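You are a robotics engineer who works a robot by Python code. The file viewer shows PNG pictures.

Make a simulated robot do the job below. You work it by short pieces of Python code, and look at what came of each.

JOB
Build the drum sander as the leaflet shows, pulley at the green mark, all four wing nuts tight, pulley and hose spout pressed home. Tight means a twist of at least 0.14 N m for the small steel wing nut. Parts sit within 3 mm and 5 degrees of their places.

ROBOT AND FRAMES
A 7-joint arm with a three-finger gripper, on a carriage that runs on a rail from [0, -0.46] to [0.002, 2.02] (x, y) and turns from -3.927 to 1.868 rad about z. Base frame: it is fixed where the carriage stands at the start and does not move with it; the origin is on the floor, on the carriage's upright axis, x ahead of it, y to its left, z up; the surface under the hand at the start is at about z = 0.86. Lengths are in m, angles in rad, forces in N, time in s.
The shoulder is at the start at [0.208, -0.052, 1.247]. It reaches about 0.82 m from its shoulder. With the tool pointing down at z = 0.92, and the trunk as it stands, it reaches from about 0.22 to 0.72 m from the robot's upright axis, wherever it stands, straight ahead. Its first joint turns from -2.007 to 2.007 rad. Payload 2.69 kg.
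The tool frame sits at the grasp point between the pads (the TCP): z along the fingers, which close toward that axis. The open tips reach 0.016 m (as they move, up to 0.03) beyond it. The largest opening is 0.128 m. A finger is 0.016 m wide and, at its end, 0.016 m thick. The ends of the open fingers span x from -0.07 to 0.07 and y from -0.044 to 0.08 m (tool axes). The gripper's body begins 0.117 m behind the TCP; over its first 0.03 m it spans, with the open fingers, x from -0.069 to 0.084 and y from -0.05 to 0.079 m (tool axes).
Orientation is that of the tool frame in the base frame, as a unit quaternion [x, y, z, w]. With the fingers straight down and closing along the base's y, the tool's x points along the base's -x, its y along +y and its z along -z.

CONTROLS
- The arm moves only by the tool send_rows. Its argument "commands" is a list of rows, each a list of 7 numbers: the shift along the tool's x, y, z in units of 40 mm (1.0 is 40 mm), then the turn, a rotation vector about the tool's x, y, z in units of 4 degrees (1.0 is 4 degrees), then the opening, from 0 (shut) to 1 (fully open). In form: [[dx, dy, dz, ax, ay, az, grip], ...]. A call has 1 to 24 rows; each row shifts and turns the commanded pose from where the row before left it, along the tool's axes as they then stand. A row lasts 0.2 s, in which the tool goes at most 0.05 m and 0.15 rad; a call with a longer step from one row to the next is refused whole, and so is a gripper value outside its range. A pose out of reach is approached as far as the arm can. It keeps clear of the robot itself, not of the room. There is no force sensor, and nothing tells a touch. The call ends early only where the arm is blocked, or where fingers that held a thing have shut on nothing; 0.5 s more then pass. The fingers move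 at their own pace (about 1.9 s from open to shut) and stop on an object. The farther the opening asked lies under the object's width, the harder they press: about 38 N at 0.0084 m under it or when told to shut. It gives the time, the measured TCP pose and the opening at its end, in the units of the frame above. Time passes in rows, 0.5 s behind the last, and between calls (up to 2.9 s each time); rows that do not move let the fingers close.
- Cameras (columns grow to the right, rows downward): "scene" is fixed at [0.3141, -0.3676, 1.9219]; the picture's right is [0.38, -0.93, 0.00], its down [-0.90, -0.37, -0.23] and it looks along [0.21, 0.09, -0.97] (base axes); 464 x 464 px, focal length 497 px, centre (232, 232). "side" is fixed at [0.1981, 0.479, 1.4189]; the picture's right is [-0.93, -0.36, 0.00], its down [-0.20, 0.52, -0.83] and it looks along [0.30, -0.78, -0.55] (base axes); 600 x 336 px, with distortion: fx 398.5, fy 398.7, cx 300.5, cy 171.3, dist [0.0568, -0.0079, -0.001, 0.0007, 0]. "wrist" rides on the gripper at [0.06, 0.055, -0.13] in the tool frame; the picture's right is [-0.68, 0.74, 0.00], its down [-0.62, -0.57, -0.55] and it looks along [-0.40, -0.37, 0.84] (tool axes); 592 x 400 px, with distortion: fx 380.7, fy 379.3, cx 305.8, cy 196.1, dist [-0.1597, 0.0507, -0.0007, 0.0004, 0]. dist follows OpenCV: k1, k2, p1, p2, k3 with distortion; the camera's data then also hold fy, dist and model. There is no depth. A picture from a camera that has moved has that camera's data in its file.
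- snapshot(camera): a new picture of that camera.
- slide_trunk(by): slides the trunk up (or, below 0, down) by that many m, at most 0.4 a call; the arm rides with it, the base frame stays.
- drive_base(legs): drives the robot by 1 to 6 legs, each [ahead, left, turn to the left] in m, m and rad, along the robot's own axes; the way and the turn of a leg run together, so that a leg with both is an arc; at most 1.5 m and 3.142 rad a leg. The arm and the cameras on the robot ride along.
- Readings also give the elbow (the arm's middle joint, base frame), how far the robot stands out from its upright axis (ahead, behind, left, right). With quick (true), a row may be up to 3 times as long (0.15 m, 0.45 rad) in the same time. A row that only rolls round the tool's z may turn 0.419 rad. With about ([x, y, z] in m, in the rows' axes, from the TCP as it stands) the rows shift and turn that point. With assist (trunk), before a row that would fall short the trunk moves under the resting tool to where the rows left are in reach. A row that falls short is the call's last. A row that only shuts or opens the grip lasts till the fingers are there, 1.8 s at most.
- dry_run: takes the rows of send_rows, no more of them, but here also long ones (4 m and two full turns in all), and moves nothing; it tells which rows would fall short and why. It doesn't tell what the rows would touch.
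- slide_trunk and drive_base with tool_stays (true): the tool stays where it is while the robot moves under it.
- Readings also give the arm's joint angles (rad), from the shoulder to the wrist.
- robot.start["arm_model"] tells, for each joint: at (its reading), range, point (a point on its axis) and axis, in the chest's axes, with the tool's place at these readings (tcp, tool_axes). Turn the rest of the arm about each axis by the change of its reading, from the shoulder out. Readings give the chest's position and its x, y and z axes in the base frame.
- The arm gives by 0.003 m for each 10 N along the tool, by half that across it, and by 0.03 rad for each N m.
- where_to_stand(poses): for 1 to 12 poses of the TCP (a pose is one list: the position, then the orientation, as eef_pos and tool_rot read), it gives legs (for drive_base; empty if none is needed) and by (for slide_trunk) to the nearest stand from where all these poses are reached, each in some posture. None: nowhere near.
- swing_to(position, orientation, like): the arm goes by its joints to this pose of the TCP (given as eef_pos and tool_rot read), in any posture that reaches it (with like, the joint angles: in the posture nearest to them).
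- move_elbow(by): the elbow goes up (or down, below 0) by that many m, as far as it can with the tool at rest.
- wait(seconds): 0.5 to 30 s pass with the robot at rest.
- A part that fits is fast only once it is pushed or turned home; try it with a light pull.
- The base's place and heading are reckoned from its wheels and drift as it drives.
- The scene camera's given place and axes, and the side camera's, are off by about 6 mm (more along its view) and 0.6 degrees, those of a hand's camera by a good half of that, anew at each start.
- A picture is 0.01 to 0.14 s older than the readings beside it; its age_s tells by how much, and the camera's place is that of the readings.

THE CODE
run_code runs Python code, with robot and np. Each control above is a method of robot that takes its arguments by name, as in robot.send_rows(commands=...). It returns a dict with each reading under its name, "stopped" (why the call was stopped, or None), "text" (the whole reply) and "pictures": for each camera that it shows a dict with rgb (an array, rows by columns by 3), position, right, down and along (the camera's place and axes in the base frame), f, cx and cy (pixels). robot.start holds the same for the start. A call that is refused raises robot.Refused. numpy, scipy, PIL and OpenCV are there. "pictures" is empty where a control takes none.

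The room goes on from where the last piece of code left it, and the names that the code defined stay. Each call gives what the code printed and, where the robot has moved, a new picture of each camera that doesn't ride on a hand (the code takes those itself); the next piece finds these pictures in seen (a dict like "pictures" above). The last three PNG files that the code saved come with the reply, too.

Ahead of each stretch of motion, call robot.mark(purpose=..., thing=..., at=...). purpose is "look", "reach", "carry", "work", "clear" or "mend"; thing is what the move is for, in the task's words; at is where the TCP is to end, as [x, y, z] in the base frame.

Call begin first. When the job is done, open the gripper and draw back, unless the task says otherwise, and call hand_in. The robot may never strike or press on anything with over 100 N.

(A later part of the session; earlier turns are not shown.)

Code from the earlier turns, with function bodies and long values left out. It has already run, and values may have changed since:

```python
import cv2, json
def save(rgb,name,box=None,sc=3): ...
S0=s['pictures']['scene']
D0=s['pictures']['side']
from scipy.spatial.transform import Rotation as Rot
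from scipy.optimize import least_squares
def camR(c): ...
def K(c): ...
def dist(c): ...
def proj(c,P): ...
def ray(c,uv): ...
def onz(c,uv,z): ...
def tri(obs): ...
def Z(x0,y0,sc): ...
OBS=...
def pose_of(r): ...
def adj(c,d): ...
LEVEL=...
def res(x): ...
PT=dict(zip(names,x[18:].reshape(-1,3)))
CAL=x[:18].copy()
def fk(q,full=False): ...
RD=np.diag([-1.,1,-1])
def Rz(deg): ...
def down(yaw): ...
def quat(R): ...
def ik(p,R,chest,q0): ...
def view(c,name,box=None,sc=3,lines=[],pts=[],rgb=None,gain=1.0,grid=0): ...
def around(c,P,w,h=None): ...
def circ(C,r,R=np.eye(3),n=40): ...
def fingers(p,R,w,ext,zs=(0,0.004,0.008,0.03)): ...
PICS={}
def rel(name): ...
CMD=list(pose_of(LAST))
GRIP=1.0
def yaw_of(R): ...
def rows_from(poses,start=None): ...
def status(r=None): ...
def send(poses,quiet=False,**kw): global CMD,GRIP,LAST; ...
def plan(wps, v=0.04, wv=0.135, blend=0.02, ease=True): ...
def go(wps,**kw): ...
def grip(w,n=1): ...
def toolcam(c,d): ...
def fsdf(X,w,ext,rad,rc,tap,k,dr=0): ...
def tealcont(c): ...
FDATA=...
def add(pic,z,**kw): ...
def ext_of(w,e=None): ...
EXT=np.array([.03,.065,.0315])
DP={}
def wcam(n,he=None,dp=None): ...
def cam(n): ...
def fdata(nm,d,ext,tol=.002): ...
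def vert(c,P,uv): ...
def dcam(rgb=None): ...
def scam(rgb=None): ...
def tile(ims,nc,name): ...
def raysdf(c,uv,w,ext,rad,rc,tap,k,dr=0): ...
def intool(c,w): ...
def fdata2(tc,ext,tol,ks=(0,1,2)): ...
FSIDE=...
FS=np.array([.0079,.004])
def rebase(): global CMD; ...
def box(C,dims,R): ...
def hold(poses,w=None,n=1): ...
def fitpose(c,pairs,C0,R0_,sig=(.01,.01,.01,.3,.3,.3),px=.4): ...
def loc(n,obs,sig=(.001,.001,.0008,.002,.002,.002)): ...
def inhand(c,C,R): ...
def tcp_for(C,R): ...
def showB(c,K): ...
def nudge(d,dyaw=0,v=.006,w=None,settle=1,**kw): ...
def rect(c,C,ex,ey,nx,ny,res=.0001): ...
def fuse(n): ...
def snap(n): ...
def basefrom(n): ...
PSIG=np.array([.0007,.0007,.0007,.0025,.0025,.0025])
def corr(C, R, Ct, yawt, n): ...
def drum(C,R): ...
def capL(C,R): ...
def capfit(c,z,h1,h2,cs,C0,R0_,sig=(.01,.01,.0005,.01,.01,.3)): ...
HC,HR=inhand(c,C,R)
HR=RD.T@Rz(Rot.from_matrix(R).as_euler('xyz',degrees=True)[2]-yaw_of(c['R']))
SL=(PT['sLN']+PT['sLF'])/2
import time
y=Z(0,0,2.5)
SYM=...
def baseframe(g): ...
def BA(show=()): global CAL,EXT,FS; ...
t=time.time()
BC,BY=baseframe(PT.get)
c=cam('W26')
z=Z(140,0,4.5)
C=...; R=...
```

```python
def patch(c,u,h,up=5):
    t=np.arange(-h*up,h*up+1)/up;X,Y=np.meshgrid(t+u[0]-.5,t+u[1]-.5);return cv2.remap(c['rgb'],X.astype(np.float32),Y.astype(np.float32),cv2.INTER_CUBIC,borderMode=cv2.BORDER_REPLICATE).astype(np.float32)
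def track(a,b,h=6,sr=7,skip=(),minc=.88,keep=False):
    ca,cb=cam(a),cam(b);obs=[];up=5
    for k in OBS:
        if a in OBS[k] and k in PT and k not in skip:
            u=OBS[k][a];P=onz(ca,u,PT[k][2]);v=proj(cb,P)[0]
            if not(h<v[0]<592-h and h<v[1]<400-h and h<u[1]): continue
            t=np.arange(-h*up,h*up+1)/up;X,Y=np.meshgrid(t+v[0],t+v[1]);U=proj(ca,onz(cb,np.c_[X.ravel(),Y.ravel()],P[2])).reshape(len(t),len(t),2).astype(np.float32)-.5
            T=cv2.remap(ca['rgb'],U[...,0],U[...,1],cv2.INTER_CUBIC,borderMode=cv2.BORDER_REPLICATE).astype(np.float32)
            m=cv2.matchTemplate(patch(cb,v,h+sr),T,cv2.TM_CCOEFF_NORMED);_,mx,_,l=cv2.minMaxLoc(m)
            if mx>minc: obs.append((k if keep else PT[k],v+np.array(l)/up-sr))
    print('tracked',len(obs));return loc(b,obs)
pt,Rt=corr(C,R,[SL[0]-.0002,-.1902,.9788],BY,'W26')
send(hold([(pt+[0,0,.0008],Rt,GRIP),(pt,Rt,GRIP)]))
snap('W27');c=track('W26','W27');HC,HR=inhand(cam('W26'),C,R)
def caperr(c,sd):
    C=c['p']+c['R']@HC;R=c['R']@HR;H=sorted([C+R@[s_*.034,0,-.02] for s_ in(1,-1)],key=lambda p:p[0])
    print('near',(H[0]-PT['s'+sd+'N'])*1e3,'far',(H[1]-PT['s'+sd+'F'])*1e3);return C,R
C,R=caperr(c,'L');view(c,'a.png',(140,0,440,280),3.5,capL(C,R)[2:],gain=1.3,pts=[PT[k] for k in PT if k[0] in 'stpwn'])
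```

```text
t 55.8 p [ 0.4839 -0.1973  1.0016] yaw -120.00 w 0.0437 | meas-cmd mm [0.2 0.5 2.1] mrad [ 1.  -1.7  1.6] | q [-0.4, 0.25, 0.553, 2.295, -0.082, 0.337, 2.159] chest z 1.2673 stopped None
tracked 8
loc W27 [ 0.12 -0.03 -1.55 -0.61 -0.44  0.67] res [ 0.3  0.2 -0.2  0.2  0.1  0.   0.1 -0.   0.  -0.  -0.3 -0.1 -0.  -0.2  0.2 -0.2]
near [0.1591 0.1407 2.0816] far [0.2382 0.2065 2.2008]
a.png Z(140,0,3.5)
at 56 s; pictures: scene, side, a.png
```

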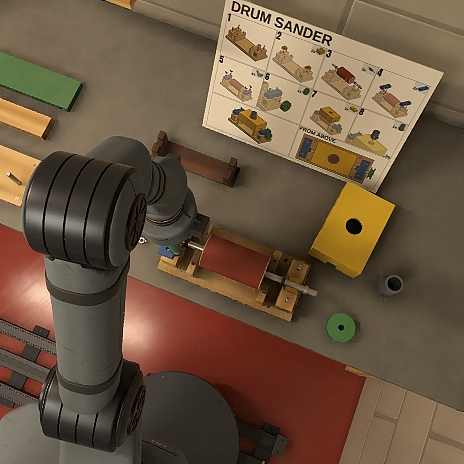

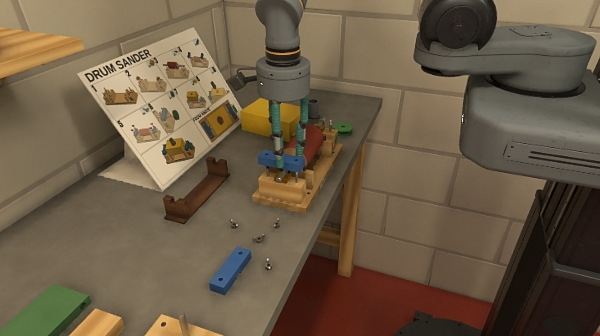

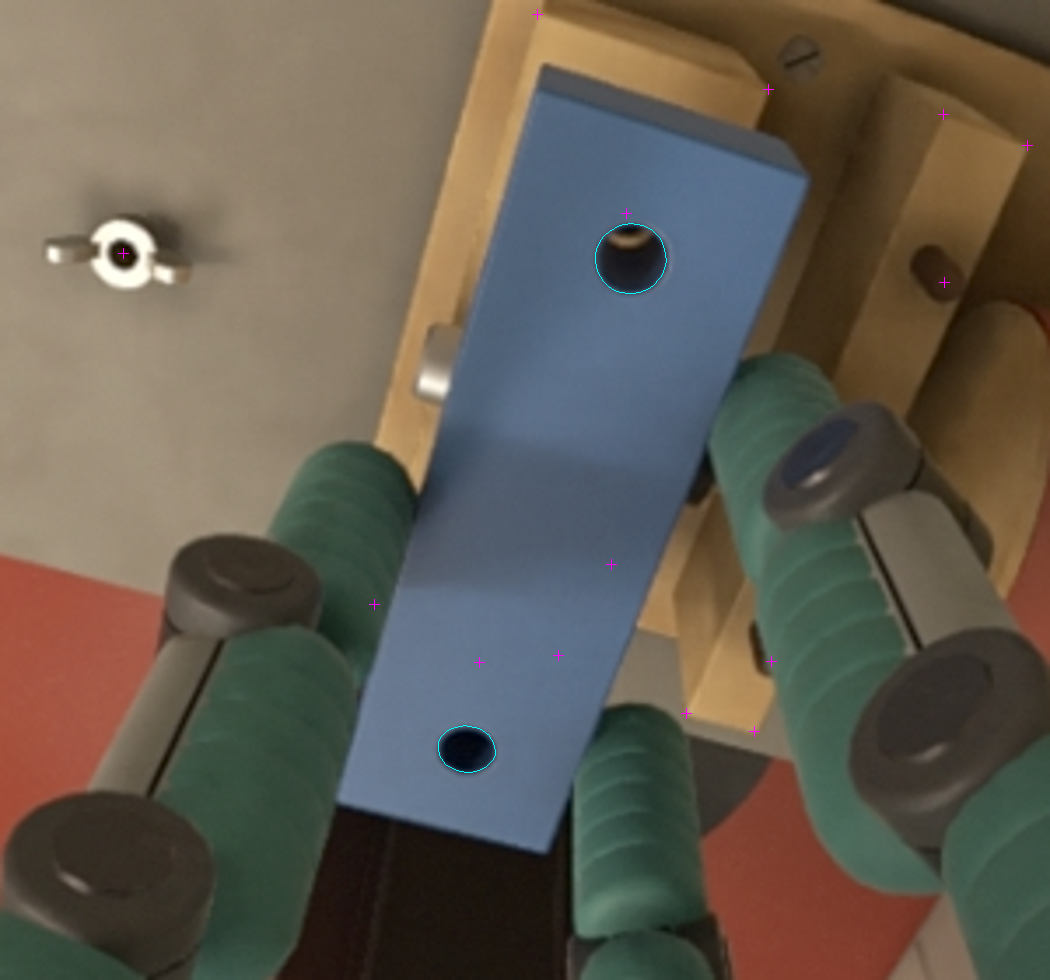

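```python
basefrom('W27');nudge([-.2,-.15,-6],settle=0)
snap('W28');c=track('W26','W28');C,R=caperr(c,'L')
if C[2]-.02<.9573-.002:
    basefrom('W28');nudge([0,0,(.9535-C[2])*1e3],v=.007)
    snap('W29');c=track('W26','W29');C,R=caperr(c,'L');print(C)
view(c,'a.png',(140,0,440,280),4,capL(C,R)[2:],gain=1.3,pts=[PT[k] for k in PT if k[0] in 'stpwn'])
d=dcam(robot.snapshot(camera='side')['pictures']['side']['rgb']);view(d,'b.png',(245,140,325,215),10)
```

```text
t 56.7 p [ 0.4838 -0.1957  0.9942] yaw -120.00 w 0.0437 | meas-cmd mm [0.1 2.1 0.1] mrad [ 1.  -1.7  1.6] | q [-0.401, 0.253, 0.574, 2.295, -0.077, 0.312, 2.162] chest z 1.2673 stopped None
tracked 7
loc W28 [ 0.19 -1.19  0.22 -1.69  0.03 -0.58] res [-0.1  0.2  0.1  0.   0.3 -0.2 -0.   0.1 -0.1 -0.1  0.1 -0.3 -0.1  0.4]
near [ 0.1747  0.841  -3.6194] far [ 0.2537  0.8222 -3.5316]
t 57.9 p [ 0.4831 -0.1963  0.9734] yaw -120.00 w 0.0437 | meas-cmd mm [-0.9  0.6 -0.8] mrad [0.  0.  1.6] | q [-0.407, 0.262, 0.648, 2.293, -0.054, 0.23, 2.178] chest z 1.2673 stopped None
tracked 3
loc W29 [-0.15 -0.41 -0.37 -0.52 -0.49 -1.22] res [-0.   0.1  0.  -0.   0.  -0.2]
near [ -0.4061   0.7714 -24.534 ] far [ -0.3271   0.7088 -24.4581]
[ 0.4894 -0.1894  0.9528]
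a.png Z(140,0,4)
b.png Z(245,140,10)
at 58 s; pictures: scene, side, a.png, b.png
```

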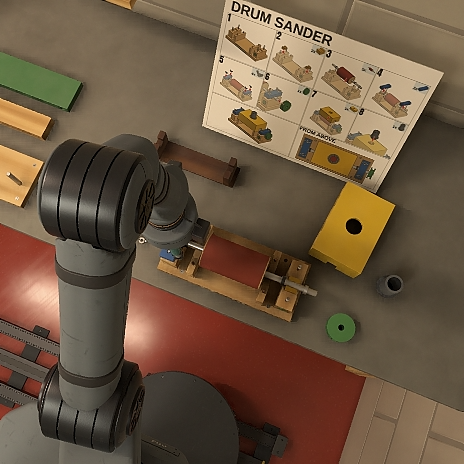

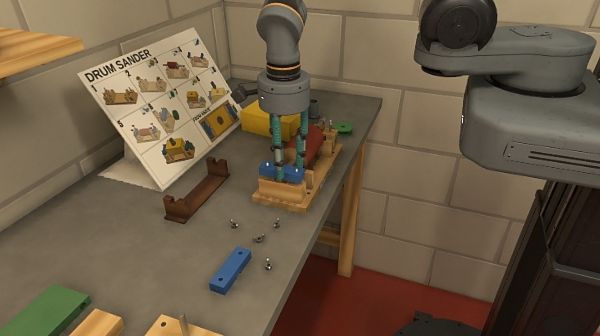

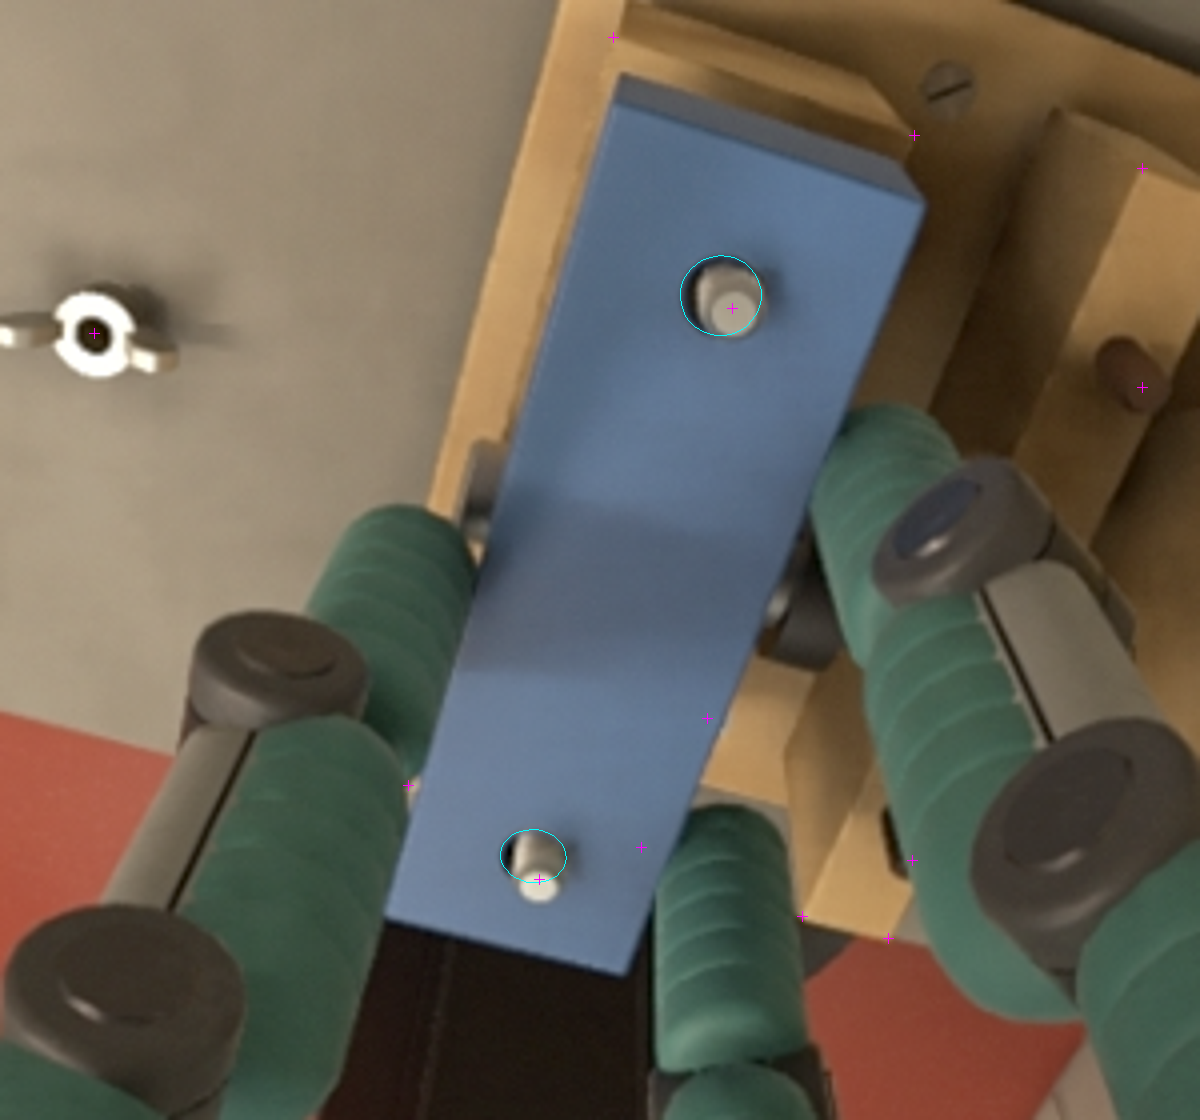

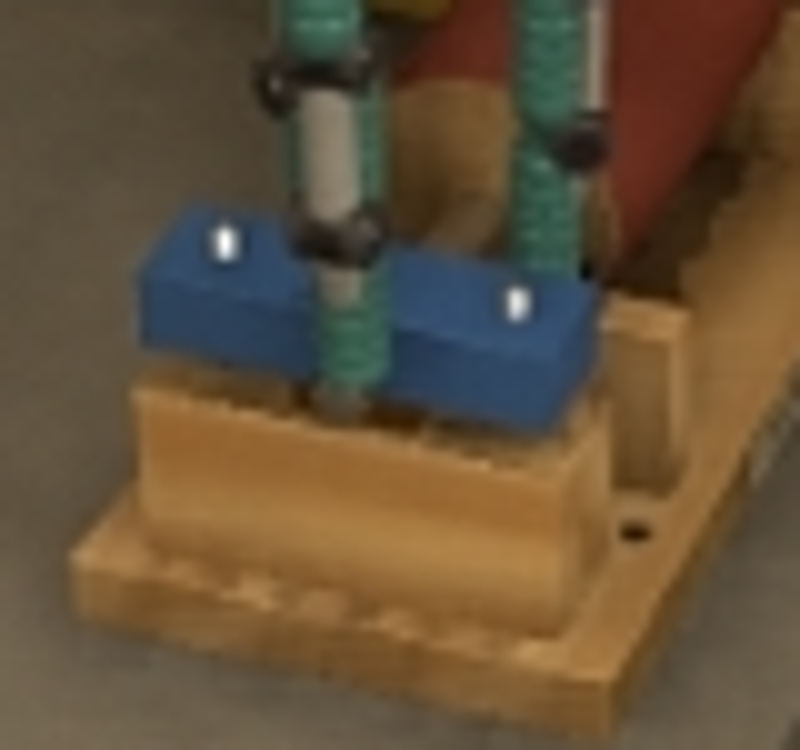

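```python
p_=CMD[0].copy();w_=.054/.128
send([(p_+[0,-.0007,-.0008],CMD[1],GRIP)],quiet=True)
robot.mark(purpose='clear',thing='first blue cap',at=[.485,-.197,1.02])
p_=CMD[0].copy();send(hold([(p_,CMD[1],w_),(p_+[0,0,.015],CMD[1],w_),(p_+[0,0.002,.035],Rz(2)@CMD[1],w_)]))
snap('W30');c=track('W26','W30');view(c,'b.png',(140,0,440,280),4,capL(np.array([SL[0],SL[1],.9525]),Rz(BY))[1:2],gain=1.3)
c2=np.array([*((PT['c2L']+PT['c2R'])/2)[:2],.8803]);e=PT['c2L']-PT['c2R'];yc=np.degrees(np.arctan2(e[1],e[0]));print(c2,yc)
Rg=down(yc-120);ux=Rz(yc)@[1,0,0];uy=Rz(yc)@[0,1,0];g=c2-.008*uy-.003*ux;g[2]=.8803-.009+.030
robot.mark(purpose='reach',thing='second blue cap',at=list(g))
send(hold(plan([(CMD[0]+[0,.05,.012],down(-100),None),(g+[0,-.02,.06],Rg,None),(g+[0,0,.022],Rg,None)],blend=.025)))
c=snap('W31');view(c,'a.png',(140,0,440,280),3.5,capL(c2,Rz(yc))[1:],gain=1.3)
```

```text
t 60.0 p [ 0.483  -0.1944  1.0086] yaw -118.15 w 0.0543 | meas-cmd mm [-1.   1.2  0.2] mrad [-1.   1.7 -1.1] | q [-0.398, 0.243, 0.529, 2.288, -0.098, 0.379, 2.124] chest z 1.2673 stopped None
tracked 5
loc W30 [ 0.26 -0.76 -1.93  0.6  -0.34  1.37] res [-0.1  0.3 -0.   0.  -0.   0.  -0.   0.1  0.2 -0.8]
b.png Z(140,0,4)
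[0.4958 0.0389 0.8803] 88.167180788484
t 63.5 p [0.5035 0.0354 0.9221] yaw -31.94 w 0.0543 | meas-cmd mm [-0.2 -0.2 -1.2] mrad [-3.  -3.3 -1.8] | q [-0.539, -0.152, 1.002, 1.658, -0.15, 0.557, 1.114] chest z 1.2673 stopped None
a.png Z(140,0,3.5)
at 63 s; pictures: scene, side, b.png, a.png
```

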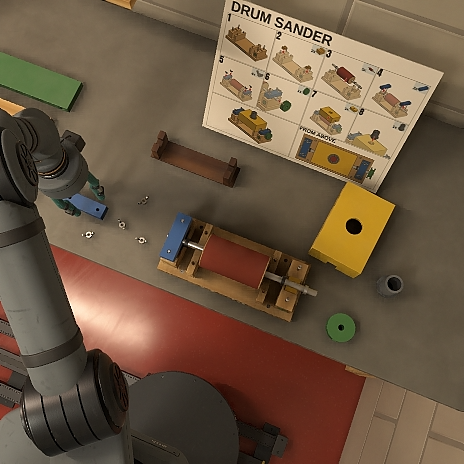

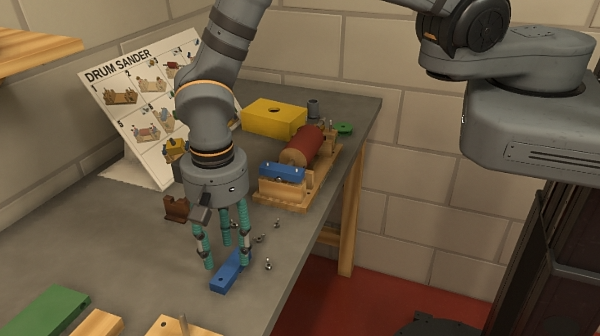

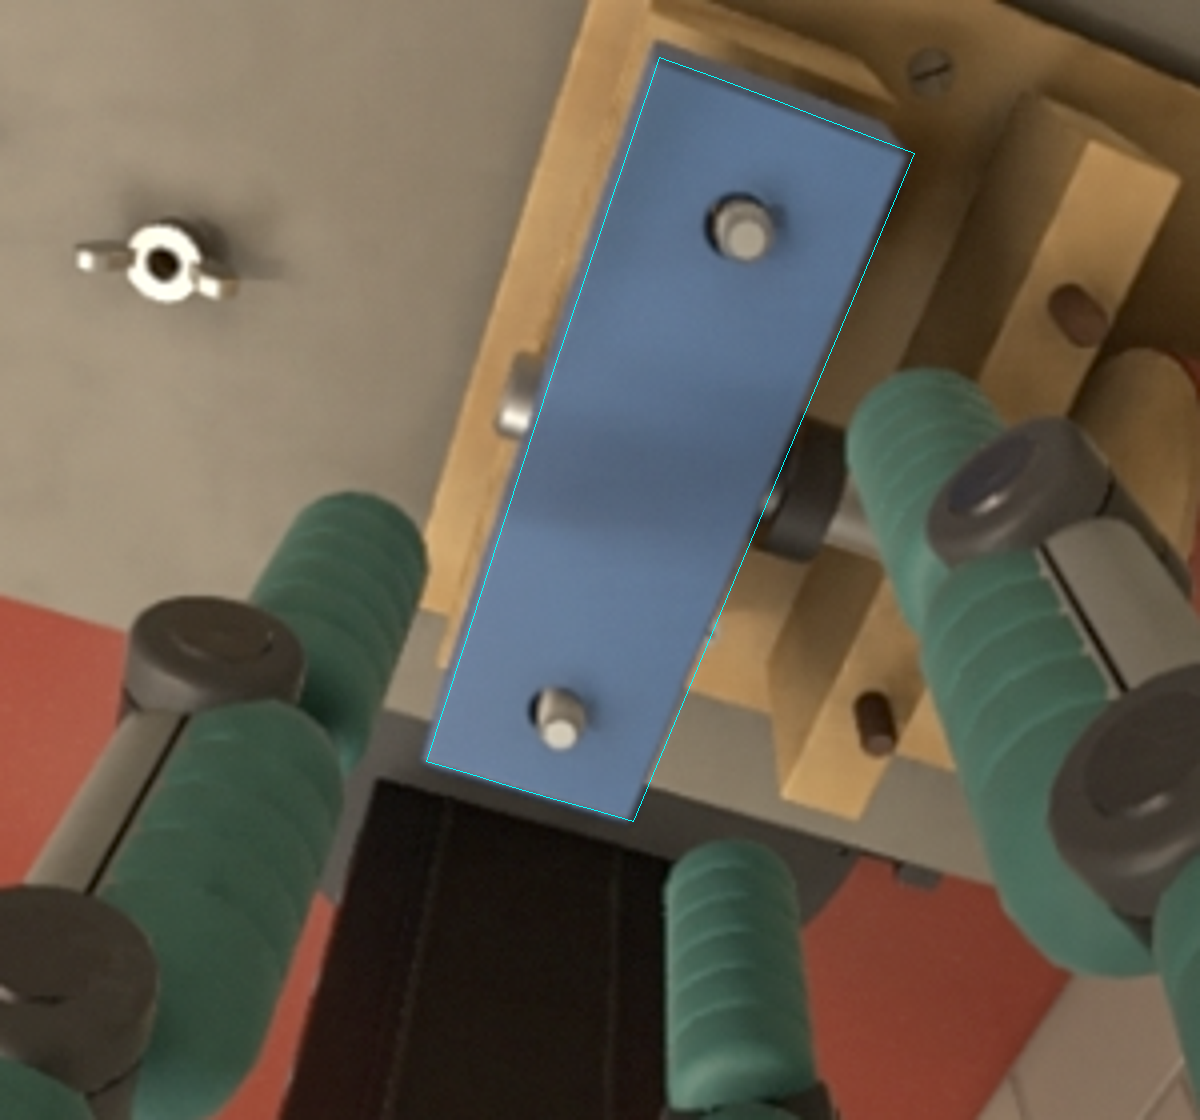

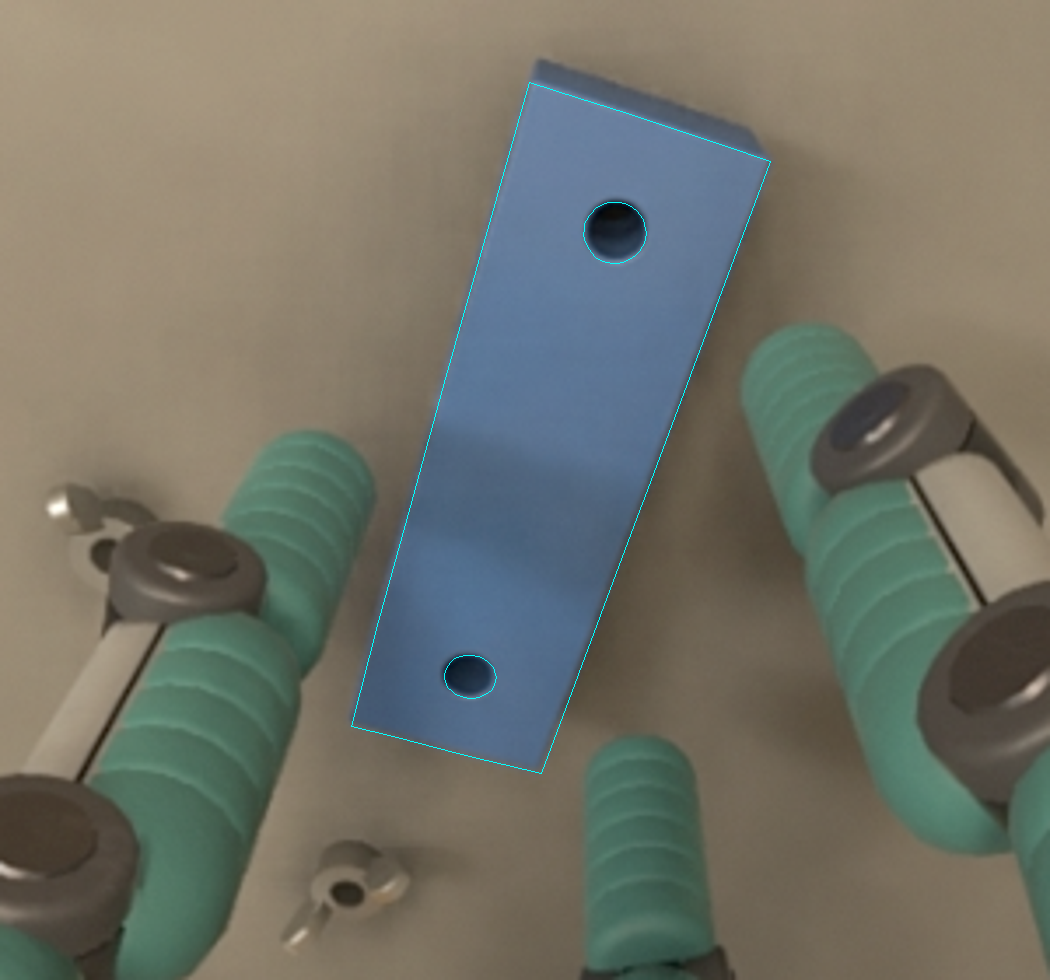

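```python
basefrom('W31');g[2]+=.0005
send(hold(plan([(g,Rg,None)],v=.011),.038,2))
c=snap('W32');view(c,'a.png',(140,0,440,280),4.5,gain=1.3)
```

```text
t 65.7 p [0.5037 0.0367 0.9021] yaw -31.94 w 0.0436 | meas-cmd mm [-0.   1.1  0.3] mrad [-1.1 -3.8 -1.8] | q [-0.541, -0.15, 1.061, 1.634, -0.14, 0.517, 1.124] chest z 1.2673 stopped None
a.png Z(140,0,4.5)
at 66 s; pictures: scene, side, a.png
```

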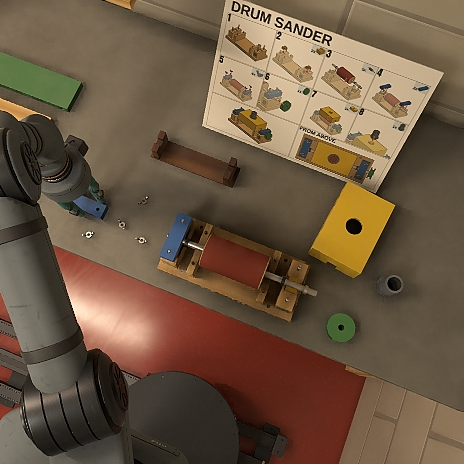

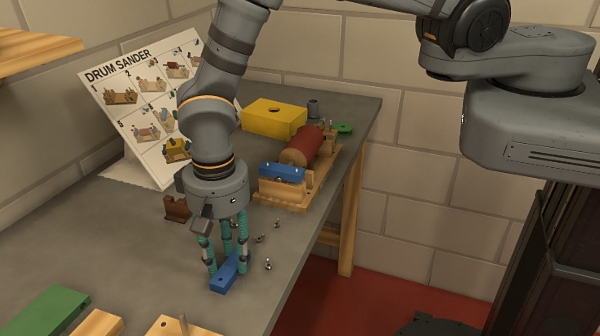

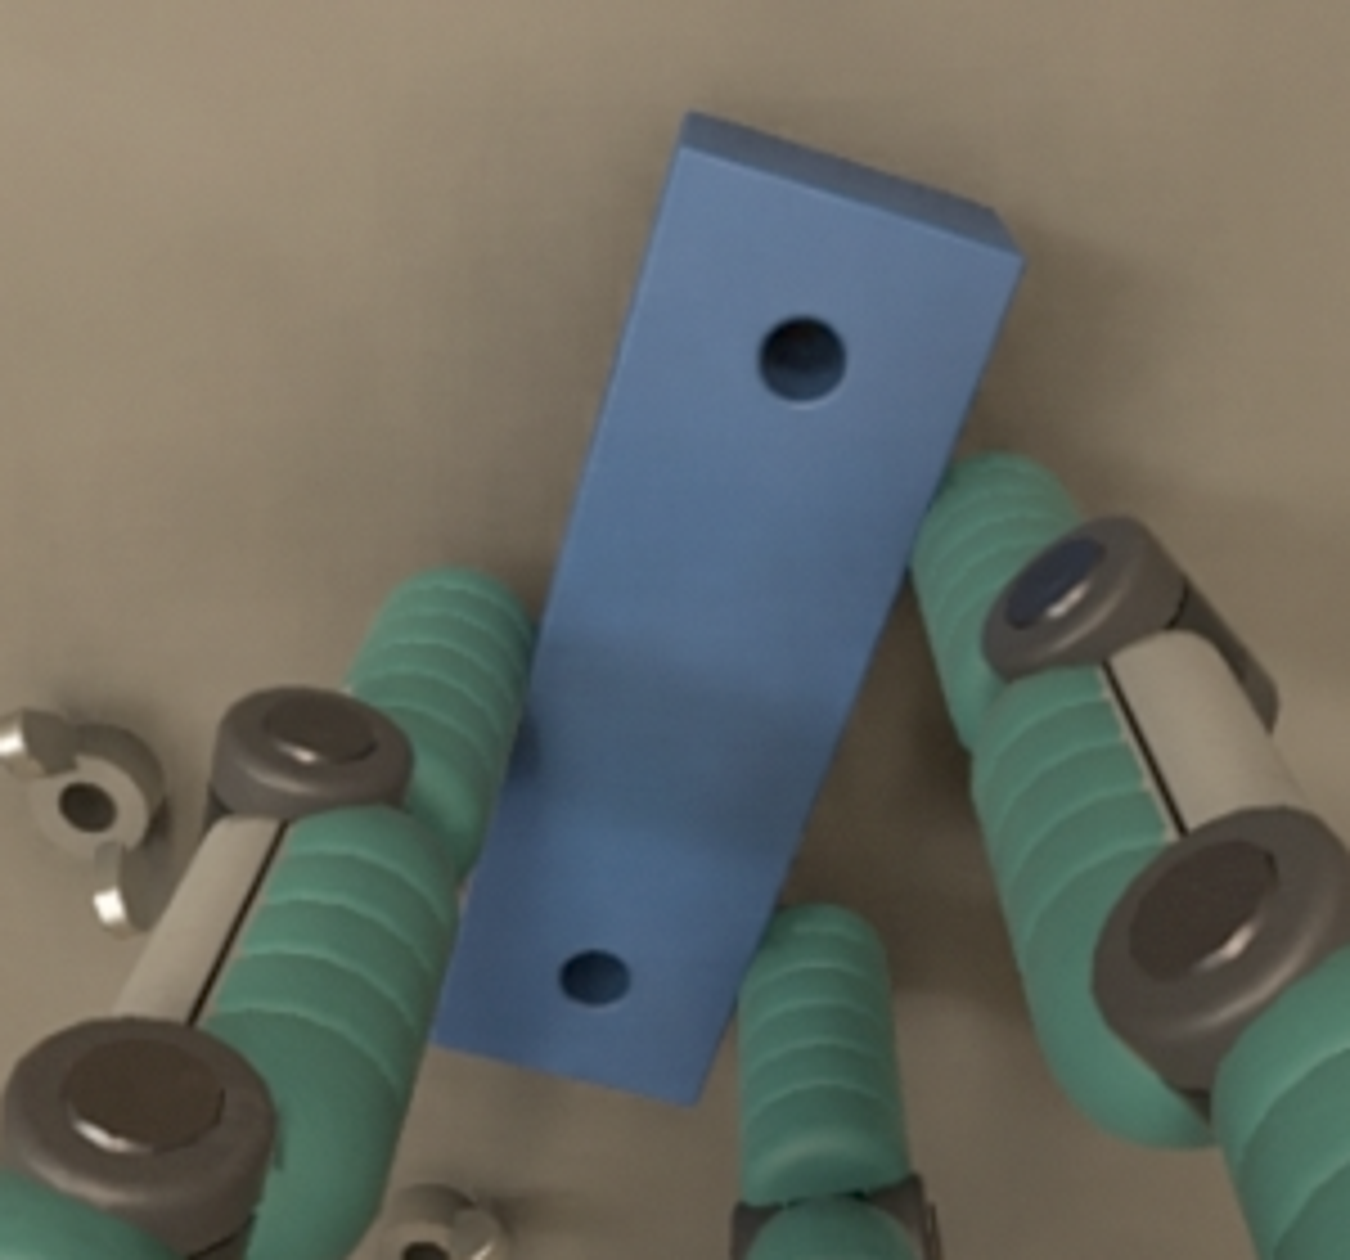

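```python
z=Z(140,0,4.5);CAPPX=((803,360),(594,978),[(678,146),(1027,260),(694,1107),(427,1041),(689,110),(993,209)])
C,R=capfit(c,z,*CAPPX,c2,Rz(yc))
HC,HR=inhand(c,C,R);HRf=HR.copy();HR=RD.T@Rz(Rot.from_matrix(R).as_euler('xyz',degrees=True)[2]-yaw_of(c['R']));print(HC)
SL=(PT['sLN']+PT['sLF'])/2;SR=(PT['sRN']+PT['sRF'])/2
pt,Rt=tcp_for([SR[0],SR[1],.9812],Rz(180+BY));p_=CMD[0].copy();HR=HRf
robot.mark(purpose='carry',thing='second blue cap',at=list(pt-[0,0,.028]))
send(hold(plan([(p_+[0,0,.04],None,None),([.498,-.10,1.035],down(5),None),(pt+[0,0.015,.034],Rt,None),(pt,Rt,None)],v=.04,blend=.02)))
c=snap('W33');view(c,'a.png',(100,0,480,280),4,capL(c['p']+c['R']@HC,c['R']@HR)[2:],gain=1.3);view(c,'b.png',None,2.5,pts=[PT[k] for k in PT if k[0] in 'stpwbnh'])
```

```text
fit C [0.4963 0.0395 0.8799] eul [ 0.06  0.13 88.  ] res px [-0.3  0.2 -0.3  0.2  0.1 -0.2  0.1 -0.2  0.3 -0.2  0.  -0.1 -0.1  0.   0.   0.4 -0.5 -0.3  0.6  0.4]
[ 0.0081 -0.0011  0.0221]
t 69.6 p [ 0.4925 -0.433   1.0036] yaw 60.16 w 0.0436 | meas-cmd mm [-0.  -0.3  0.3] mrad [3.5 2.  2.1] | q [0.494, -0.298, 0.574, 2.21, -0.101, 0.417, -1.356] chest z 1.2673 stopped None
a.png Z(100,0,4)
b.png Z(0,0,2.5)
at 70 s; pictures: scene, side, a.png, b.png
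```

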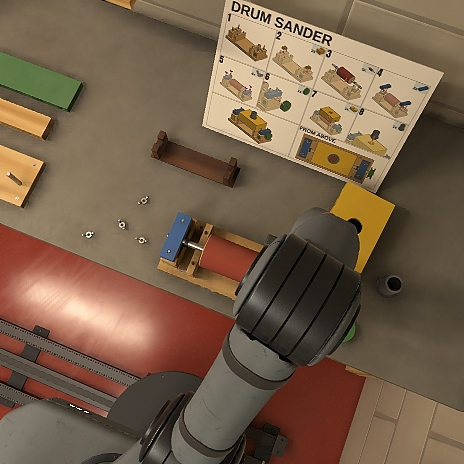

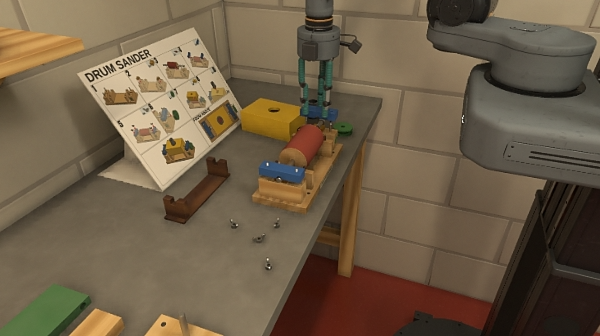

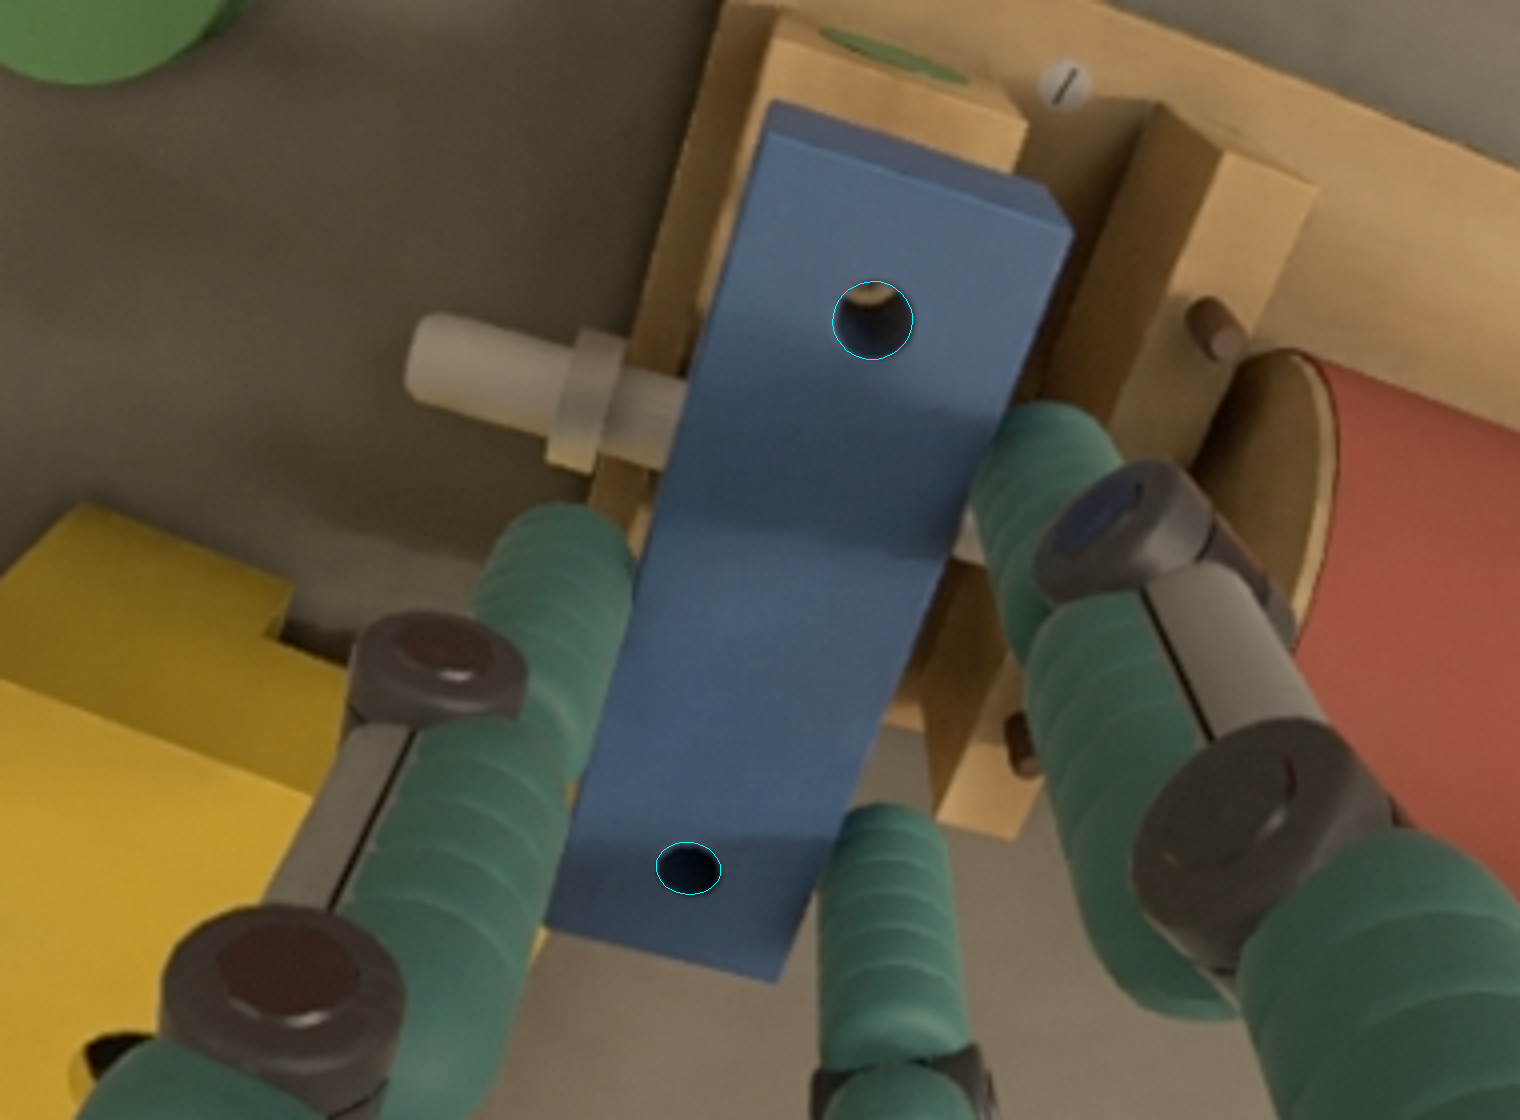

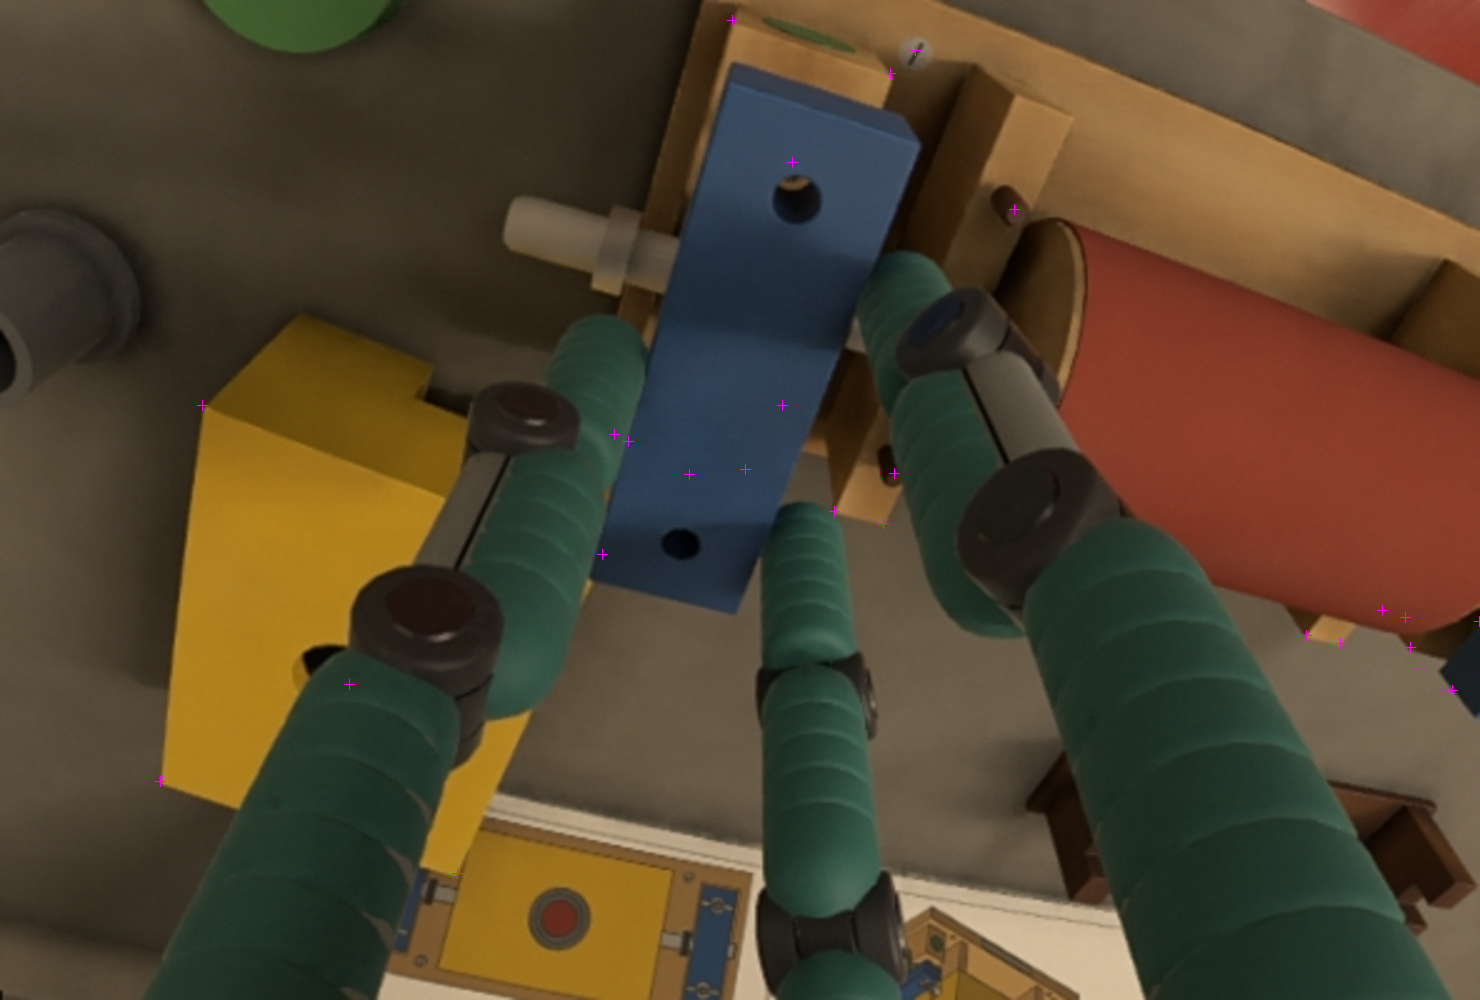

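```python
z=Z(100,0,4);y=Z(0,0,2.5)
def bp(x,y_,z_): return BC+Rz(BY)@[x,y_,z_]
for k,v in {'wR_RN':bp(-.0548,-.0827,.923),'wR_LN':bp(-.0549,-.0693,.923),'scLF':bp(.052,.097,.8784)}.items(): PT[k]=v;OBS.setdefault(k,{})
SYM[5][0].append('wR_RN');SYM[6][0].append('wR_LN')
c=loc('W33',[('scRN',z(1066,85)),('pRN',z(1225,343)),('tR_LN',z(1028,125)),('tR_RN',z(772,37)),('wR_RN',z(1223,149)),('wR_LN',z(1319,189)),('wR_RF',z(936,820)),('wR_LF',z(1016,840)),('h2',y(203,410)),('h3',y(162,784)),('wL_LF',y(1341,644))])
C,R=caperr(c,'R');print(R[:,0])
pt,Rt=corr(C,R,[SR[0],SR[1],.9790],(180+BY) if R[1,0]>0 else (-180+BY),'W33')
send(hold([(pt,Rt,GRIP)]))
snap('W34');c=track('W33','W34');C,R=caperr(c,'R');view(c,'a.png',(290,50,350,110),8,pts=[PT['sRN']],gain=1.4)
```

```text
loc W33 [-0.65 -0.55 -0.33  1.82 -1.5  -1.01] res [-0.2  0.1 -0.  -0.6 -0.3 -0.4  0.2  0.3  0.5  0.7 -0.4 -0.8  0.4  0.4 -0.2  0.4  0.3 -0.3 -0.2 -0.  -0.1  0.2]
near [-0.619  -0.6022  3.6548] far [-0.5741 -0.6451  3.8394]
[-1.      0.0016 -0.0025]
t 70.3 p [ 0.4931 -0.4308  1.0024] yaw 60.00 w 0.0436 | meas-cmd mm [0.6 2.  1.3] mrad [ 0.7  2.7 -0.8] | q [0.49, -0.298, 0.581, 2.206, -0.101, 0.412, -1.349] chest z 1.2673 stopped None
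tracked 11
loc W34 [ 0.22 -0.36 -0.6   2.92 -0.83 -1.35] res [-0.1 -0.9 -0.2  0.2  0.   0.1  0.3  0.5  0.3 -0.3 -0.1 -0.2 -0.   0.1 -0.   0.5 -0.3 -0.3  0.7  0.7 -0.3 -0.4]
near [0.4961 0.7055 1.7278] far [0.541  0.5723 1.8463]
a.png Z(290,50,8)
at 70 s; pictures: scene, side, a.png
```

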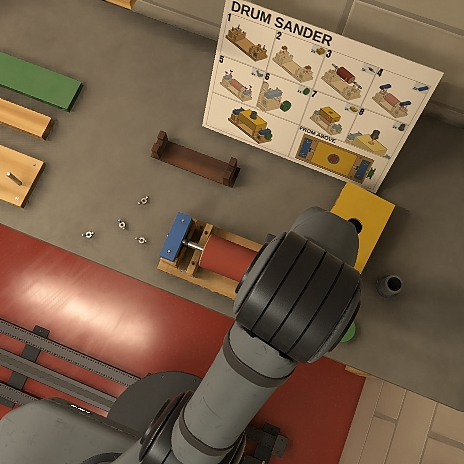

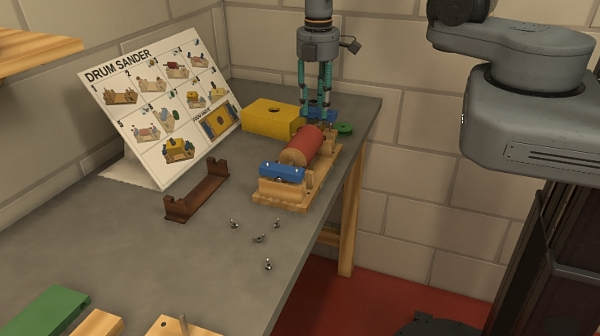

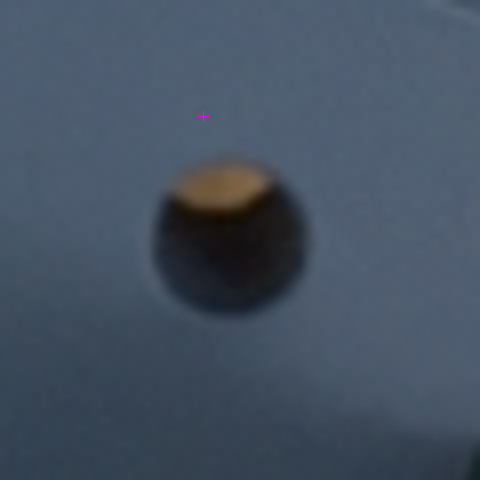

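```python
basefrom('W34');p_=CMD[0].copy();d_=np.array([-.0004,-.0005,0])
send([(p_+d_+[0,0,-.0008],CMD[1],GRIP),(p_+d_+[0,0,-.003],CMD[1],GRIP),(p_+d_+[0,0,-.0055],CMD[1],GRIP)])
snap('W35');c=track('W33','W35');C,R=caperr(c,'R')
if C[2]-.02<.9573-.002:
    basefrom('W35');nudge([(SR[0]-C[0])*700,(SR[1]-C[1])*700,(.9525-C[2])*1e3],v=.007)
    snap('W36');c=track('W33','W36');C,R=caperr(c,'R');print(C)
view(c,'a.png',(140,0,440,280),4,capL(C,R)[2:],gain=1.3,pts=[PT[k] for k in PT if k[0] in 'stpwn'])
```

```text
t 71.1 p [ 0.4926 -0.4323  0.9962] yaw 60.00 w 0.0436 | meas-cmd mm [-0.   0.3  0.6] mrad [ 2.5  3.7 -0.8] | q [0.494, -0.298, 0.599, 2.21, -0.094, 0.387, -1.346] chest z 1.2673 stopped None
tracked 11
loc W35 [-0.48 -0.4  -0.48  2.28 -0.41 -1.53] res [ 0.  -0.7 -0.1  0.1  0.2  0.3 -0.1  1.2  0.3 -0.3 -0.  -0.1 -0.1  0.  -0.1  0.3 -0.3 -0.3  0.4  0.5 -0.2 -0.6]
near [-0.4278 -0.0151 -3.9509] far [-0.3829 -0.1599 -3.8882]
t 72.6 p [ 0.4936 -0.434   0.9762] yaw 60.00 w 0.0436 | meas-cmd mm [ 1.2 -1.2  1.6] mrad [ 3.5  2.  -0.8] | q [0.494, -0.297, 0.67, 2.204, -0.072, 0.311, -1.33] chest z 1.2673 stopped None
tracked 10
loc W36 [-0.05 -0.15 -1.    1.88  0.23 -0.07] res [-0.  -0.6 -0.3  0.1  0.2  0.8 -0.4  0.5  0.3 -0.5 -0.3 -0.2  0.8 -0.7 -0.2  0.3 -0.4 -0.5  0.5  0.6]
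near [  0.4121  -0.7473 -24.9912] far [  0.4572  -0.7933 -24.9243]
[ 0.4898 -0.441   0.9523]
a.png Z(140,0,4)
at 73 s; pictures: scene, side, a.png
```

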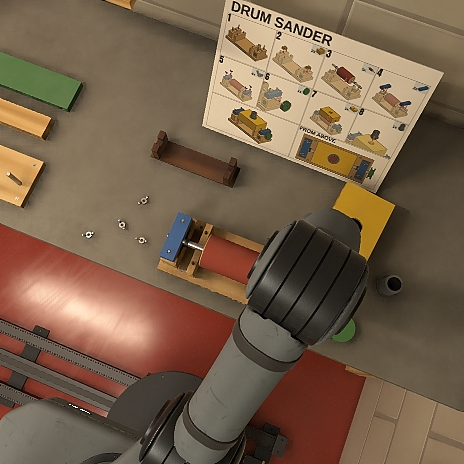

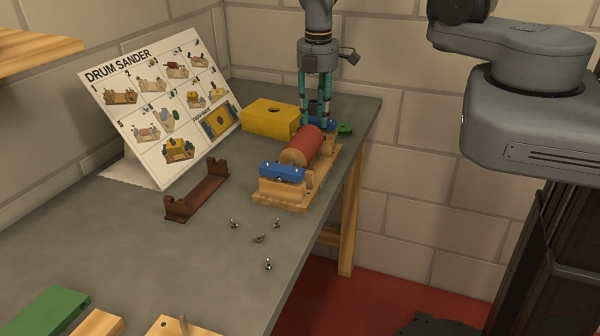

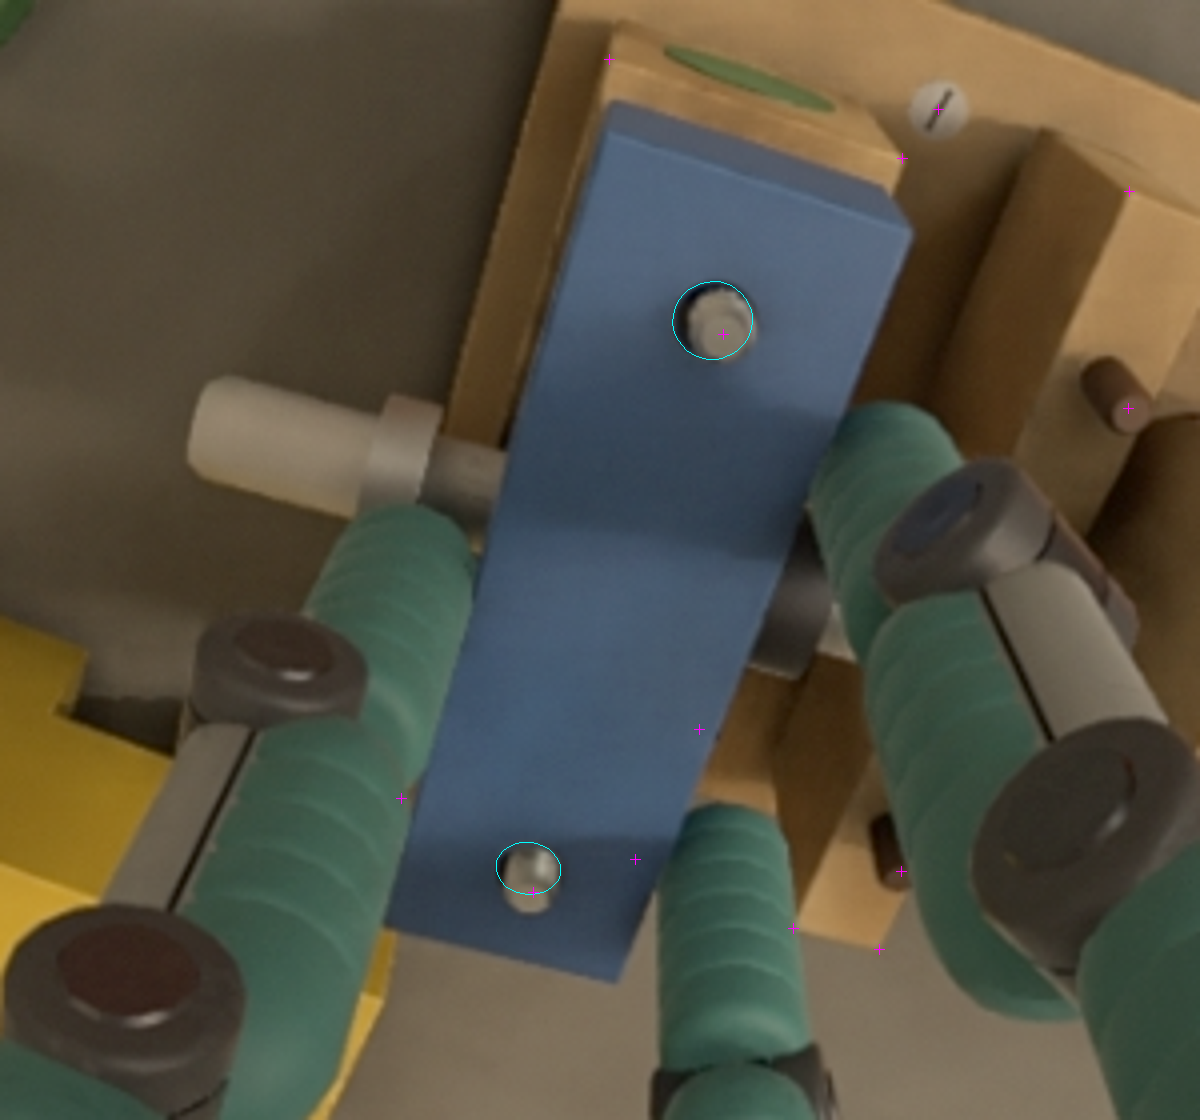

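```python
y=Z(0,0,2.5);NA={}
for k,n,a,b in [('n1','W4',y(1040,150),y(1105,248)),('n3','W4',y(569,143),y(546,262)),('n3','W26',y(380,180),y(462,194)),('n2','W26',y(200,40),y(262,113)),('n4','W13',y(380,268),y(290,310)),('n4','W32',Z(140,0,4.5)(8,740),Z(140,0,4.5)(108,907))]:
    P=onz(cam(n),[a,b],.8738);e=P[1]-P[0];NA[k]=np.degrees(np.arctan2(e[1],e[0]))%180;print(k,n,NA[k],P.mean(0),PT[k],np.linalg.norm(e))
def nutL(C,ang):  # C: centre of the hub's top
    R=Rz(ang);Rv=R@np.array([[1,0,0],[0,0,1],[0,-1,0.]])
    return [circ(C,.0033),circ(C,.0066),circ(C-[0,0,.0068],.0066)]+[circ(C+R@[s_*.0094,t_*.0015,.0025],.005,Rv) for s_ in(1,-1) for t_ in(1,-1)]
ims=[]
for k,n in [('n4','W32'),('n2','W13'),('n3','W5')]:
    c=cam(n);ims+=[view(c,None,around(c,PT[k],32),7,nutL(PT[k],NA[k]),gain=1.4)]
for k,n in [('n4','W32'),('n2','W13'),('n3','W5')]:
    c=cam(n);ims+=[view(c,None,around(c,PT[k],32),7,gain=1.4)]
tile(ims,3,'a.png')
c=cam('W4');view(c,'b.png',(250,340,290,400),14)
try: print(robot.dry_run(commands=[[0,0,0,0,0,5.5,.3]]*3,about=[.001,.001,0.03])['text'])
except Exception as e: print('ERR',e)
```

```text
n1 W4 150.80121182221498 [ 0.5514 -0.075   0.8738] [ 0.5527 -0.0757  0.8672] 0.02186678326317204
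n3 W4 94.6073442507441 [ 0.4695 -0.1075  0.8738] [ 0.4695 -0.1085  0.8671] 0.021522287995207966
n3 W26 95.63449930379232 [ 0.4692 -0.1083  0.8738] [ 0.4695 -0.1085  0.8671] 0.02249075455450318
n2 W26 50.30779782403897 [ 0.4851 -0.0547  0.8738] [ 0.4849 -0.0544  0.8673] 0.02294523522920576
n4 W13 122.91090495954651 [0.4374 0.0046 0.8738] [0.4381 0.0032 0.8674] 0.022373352558260996
n4 W32 122.96493941908916 [0.4368 0.0048 0.8738] [0.4381 0.0032 0.8674] 0.021647492130309327
b.png Z(250,340,14)
every row is in reach
at 73 s; pictures: scene, side, a.png, b.png
```

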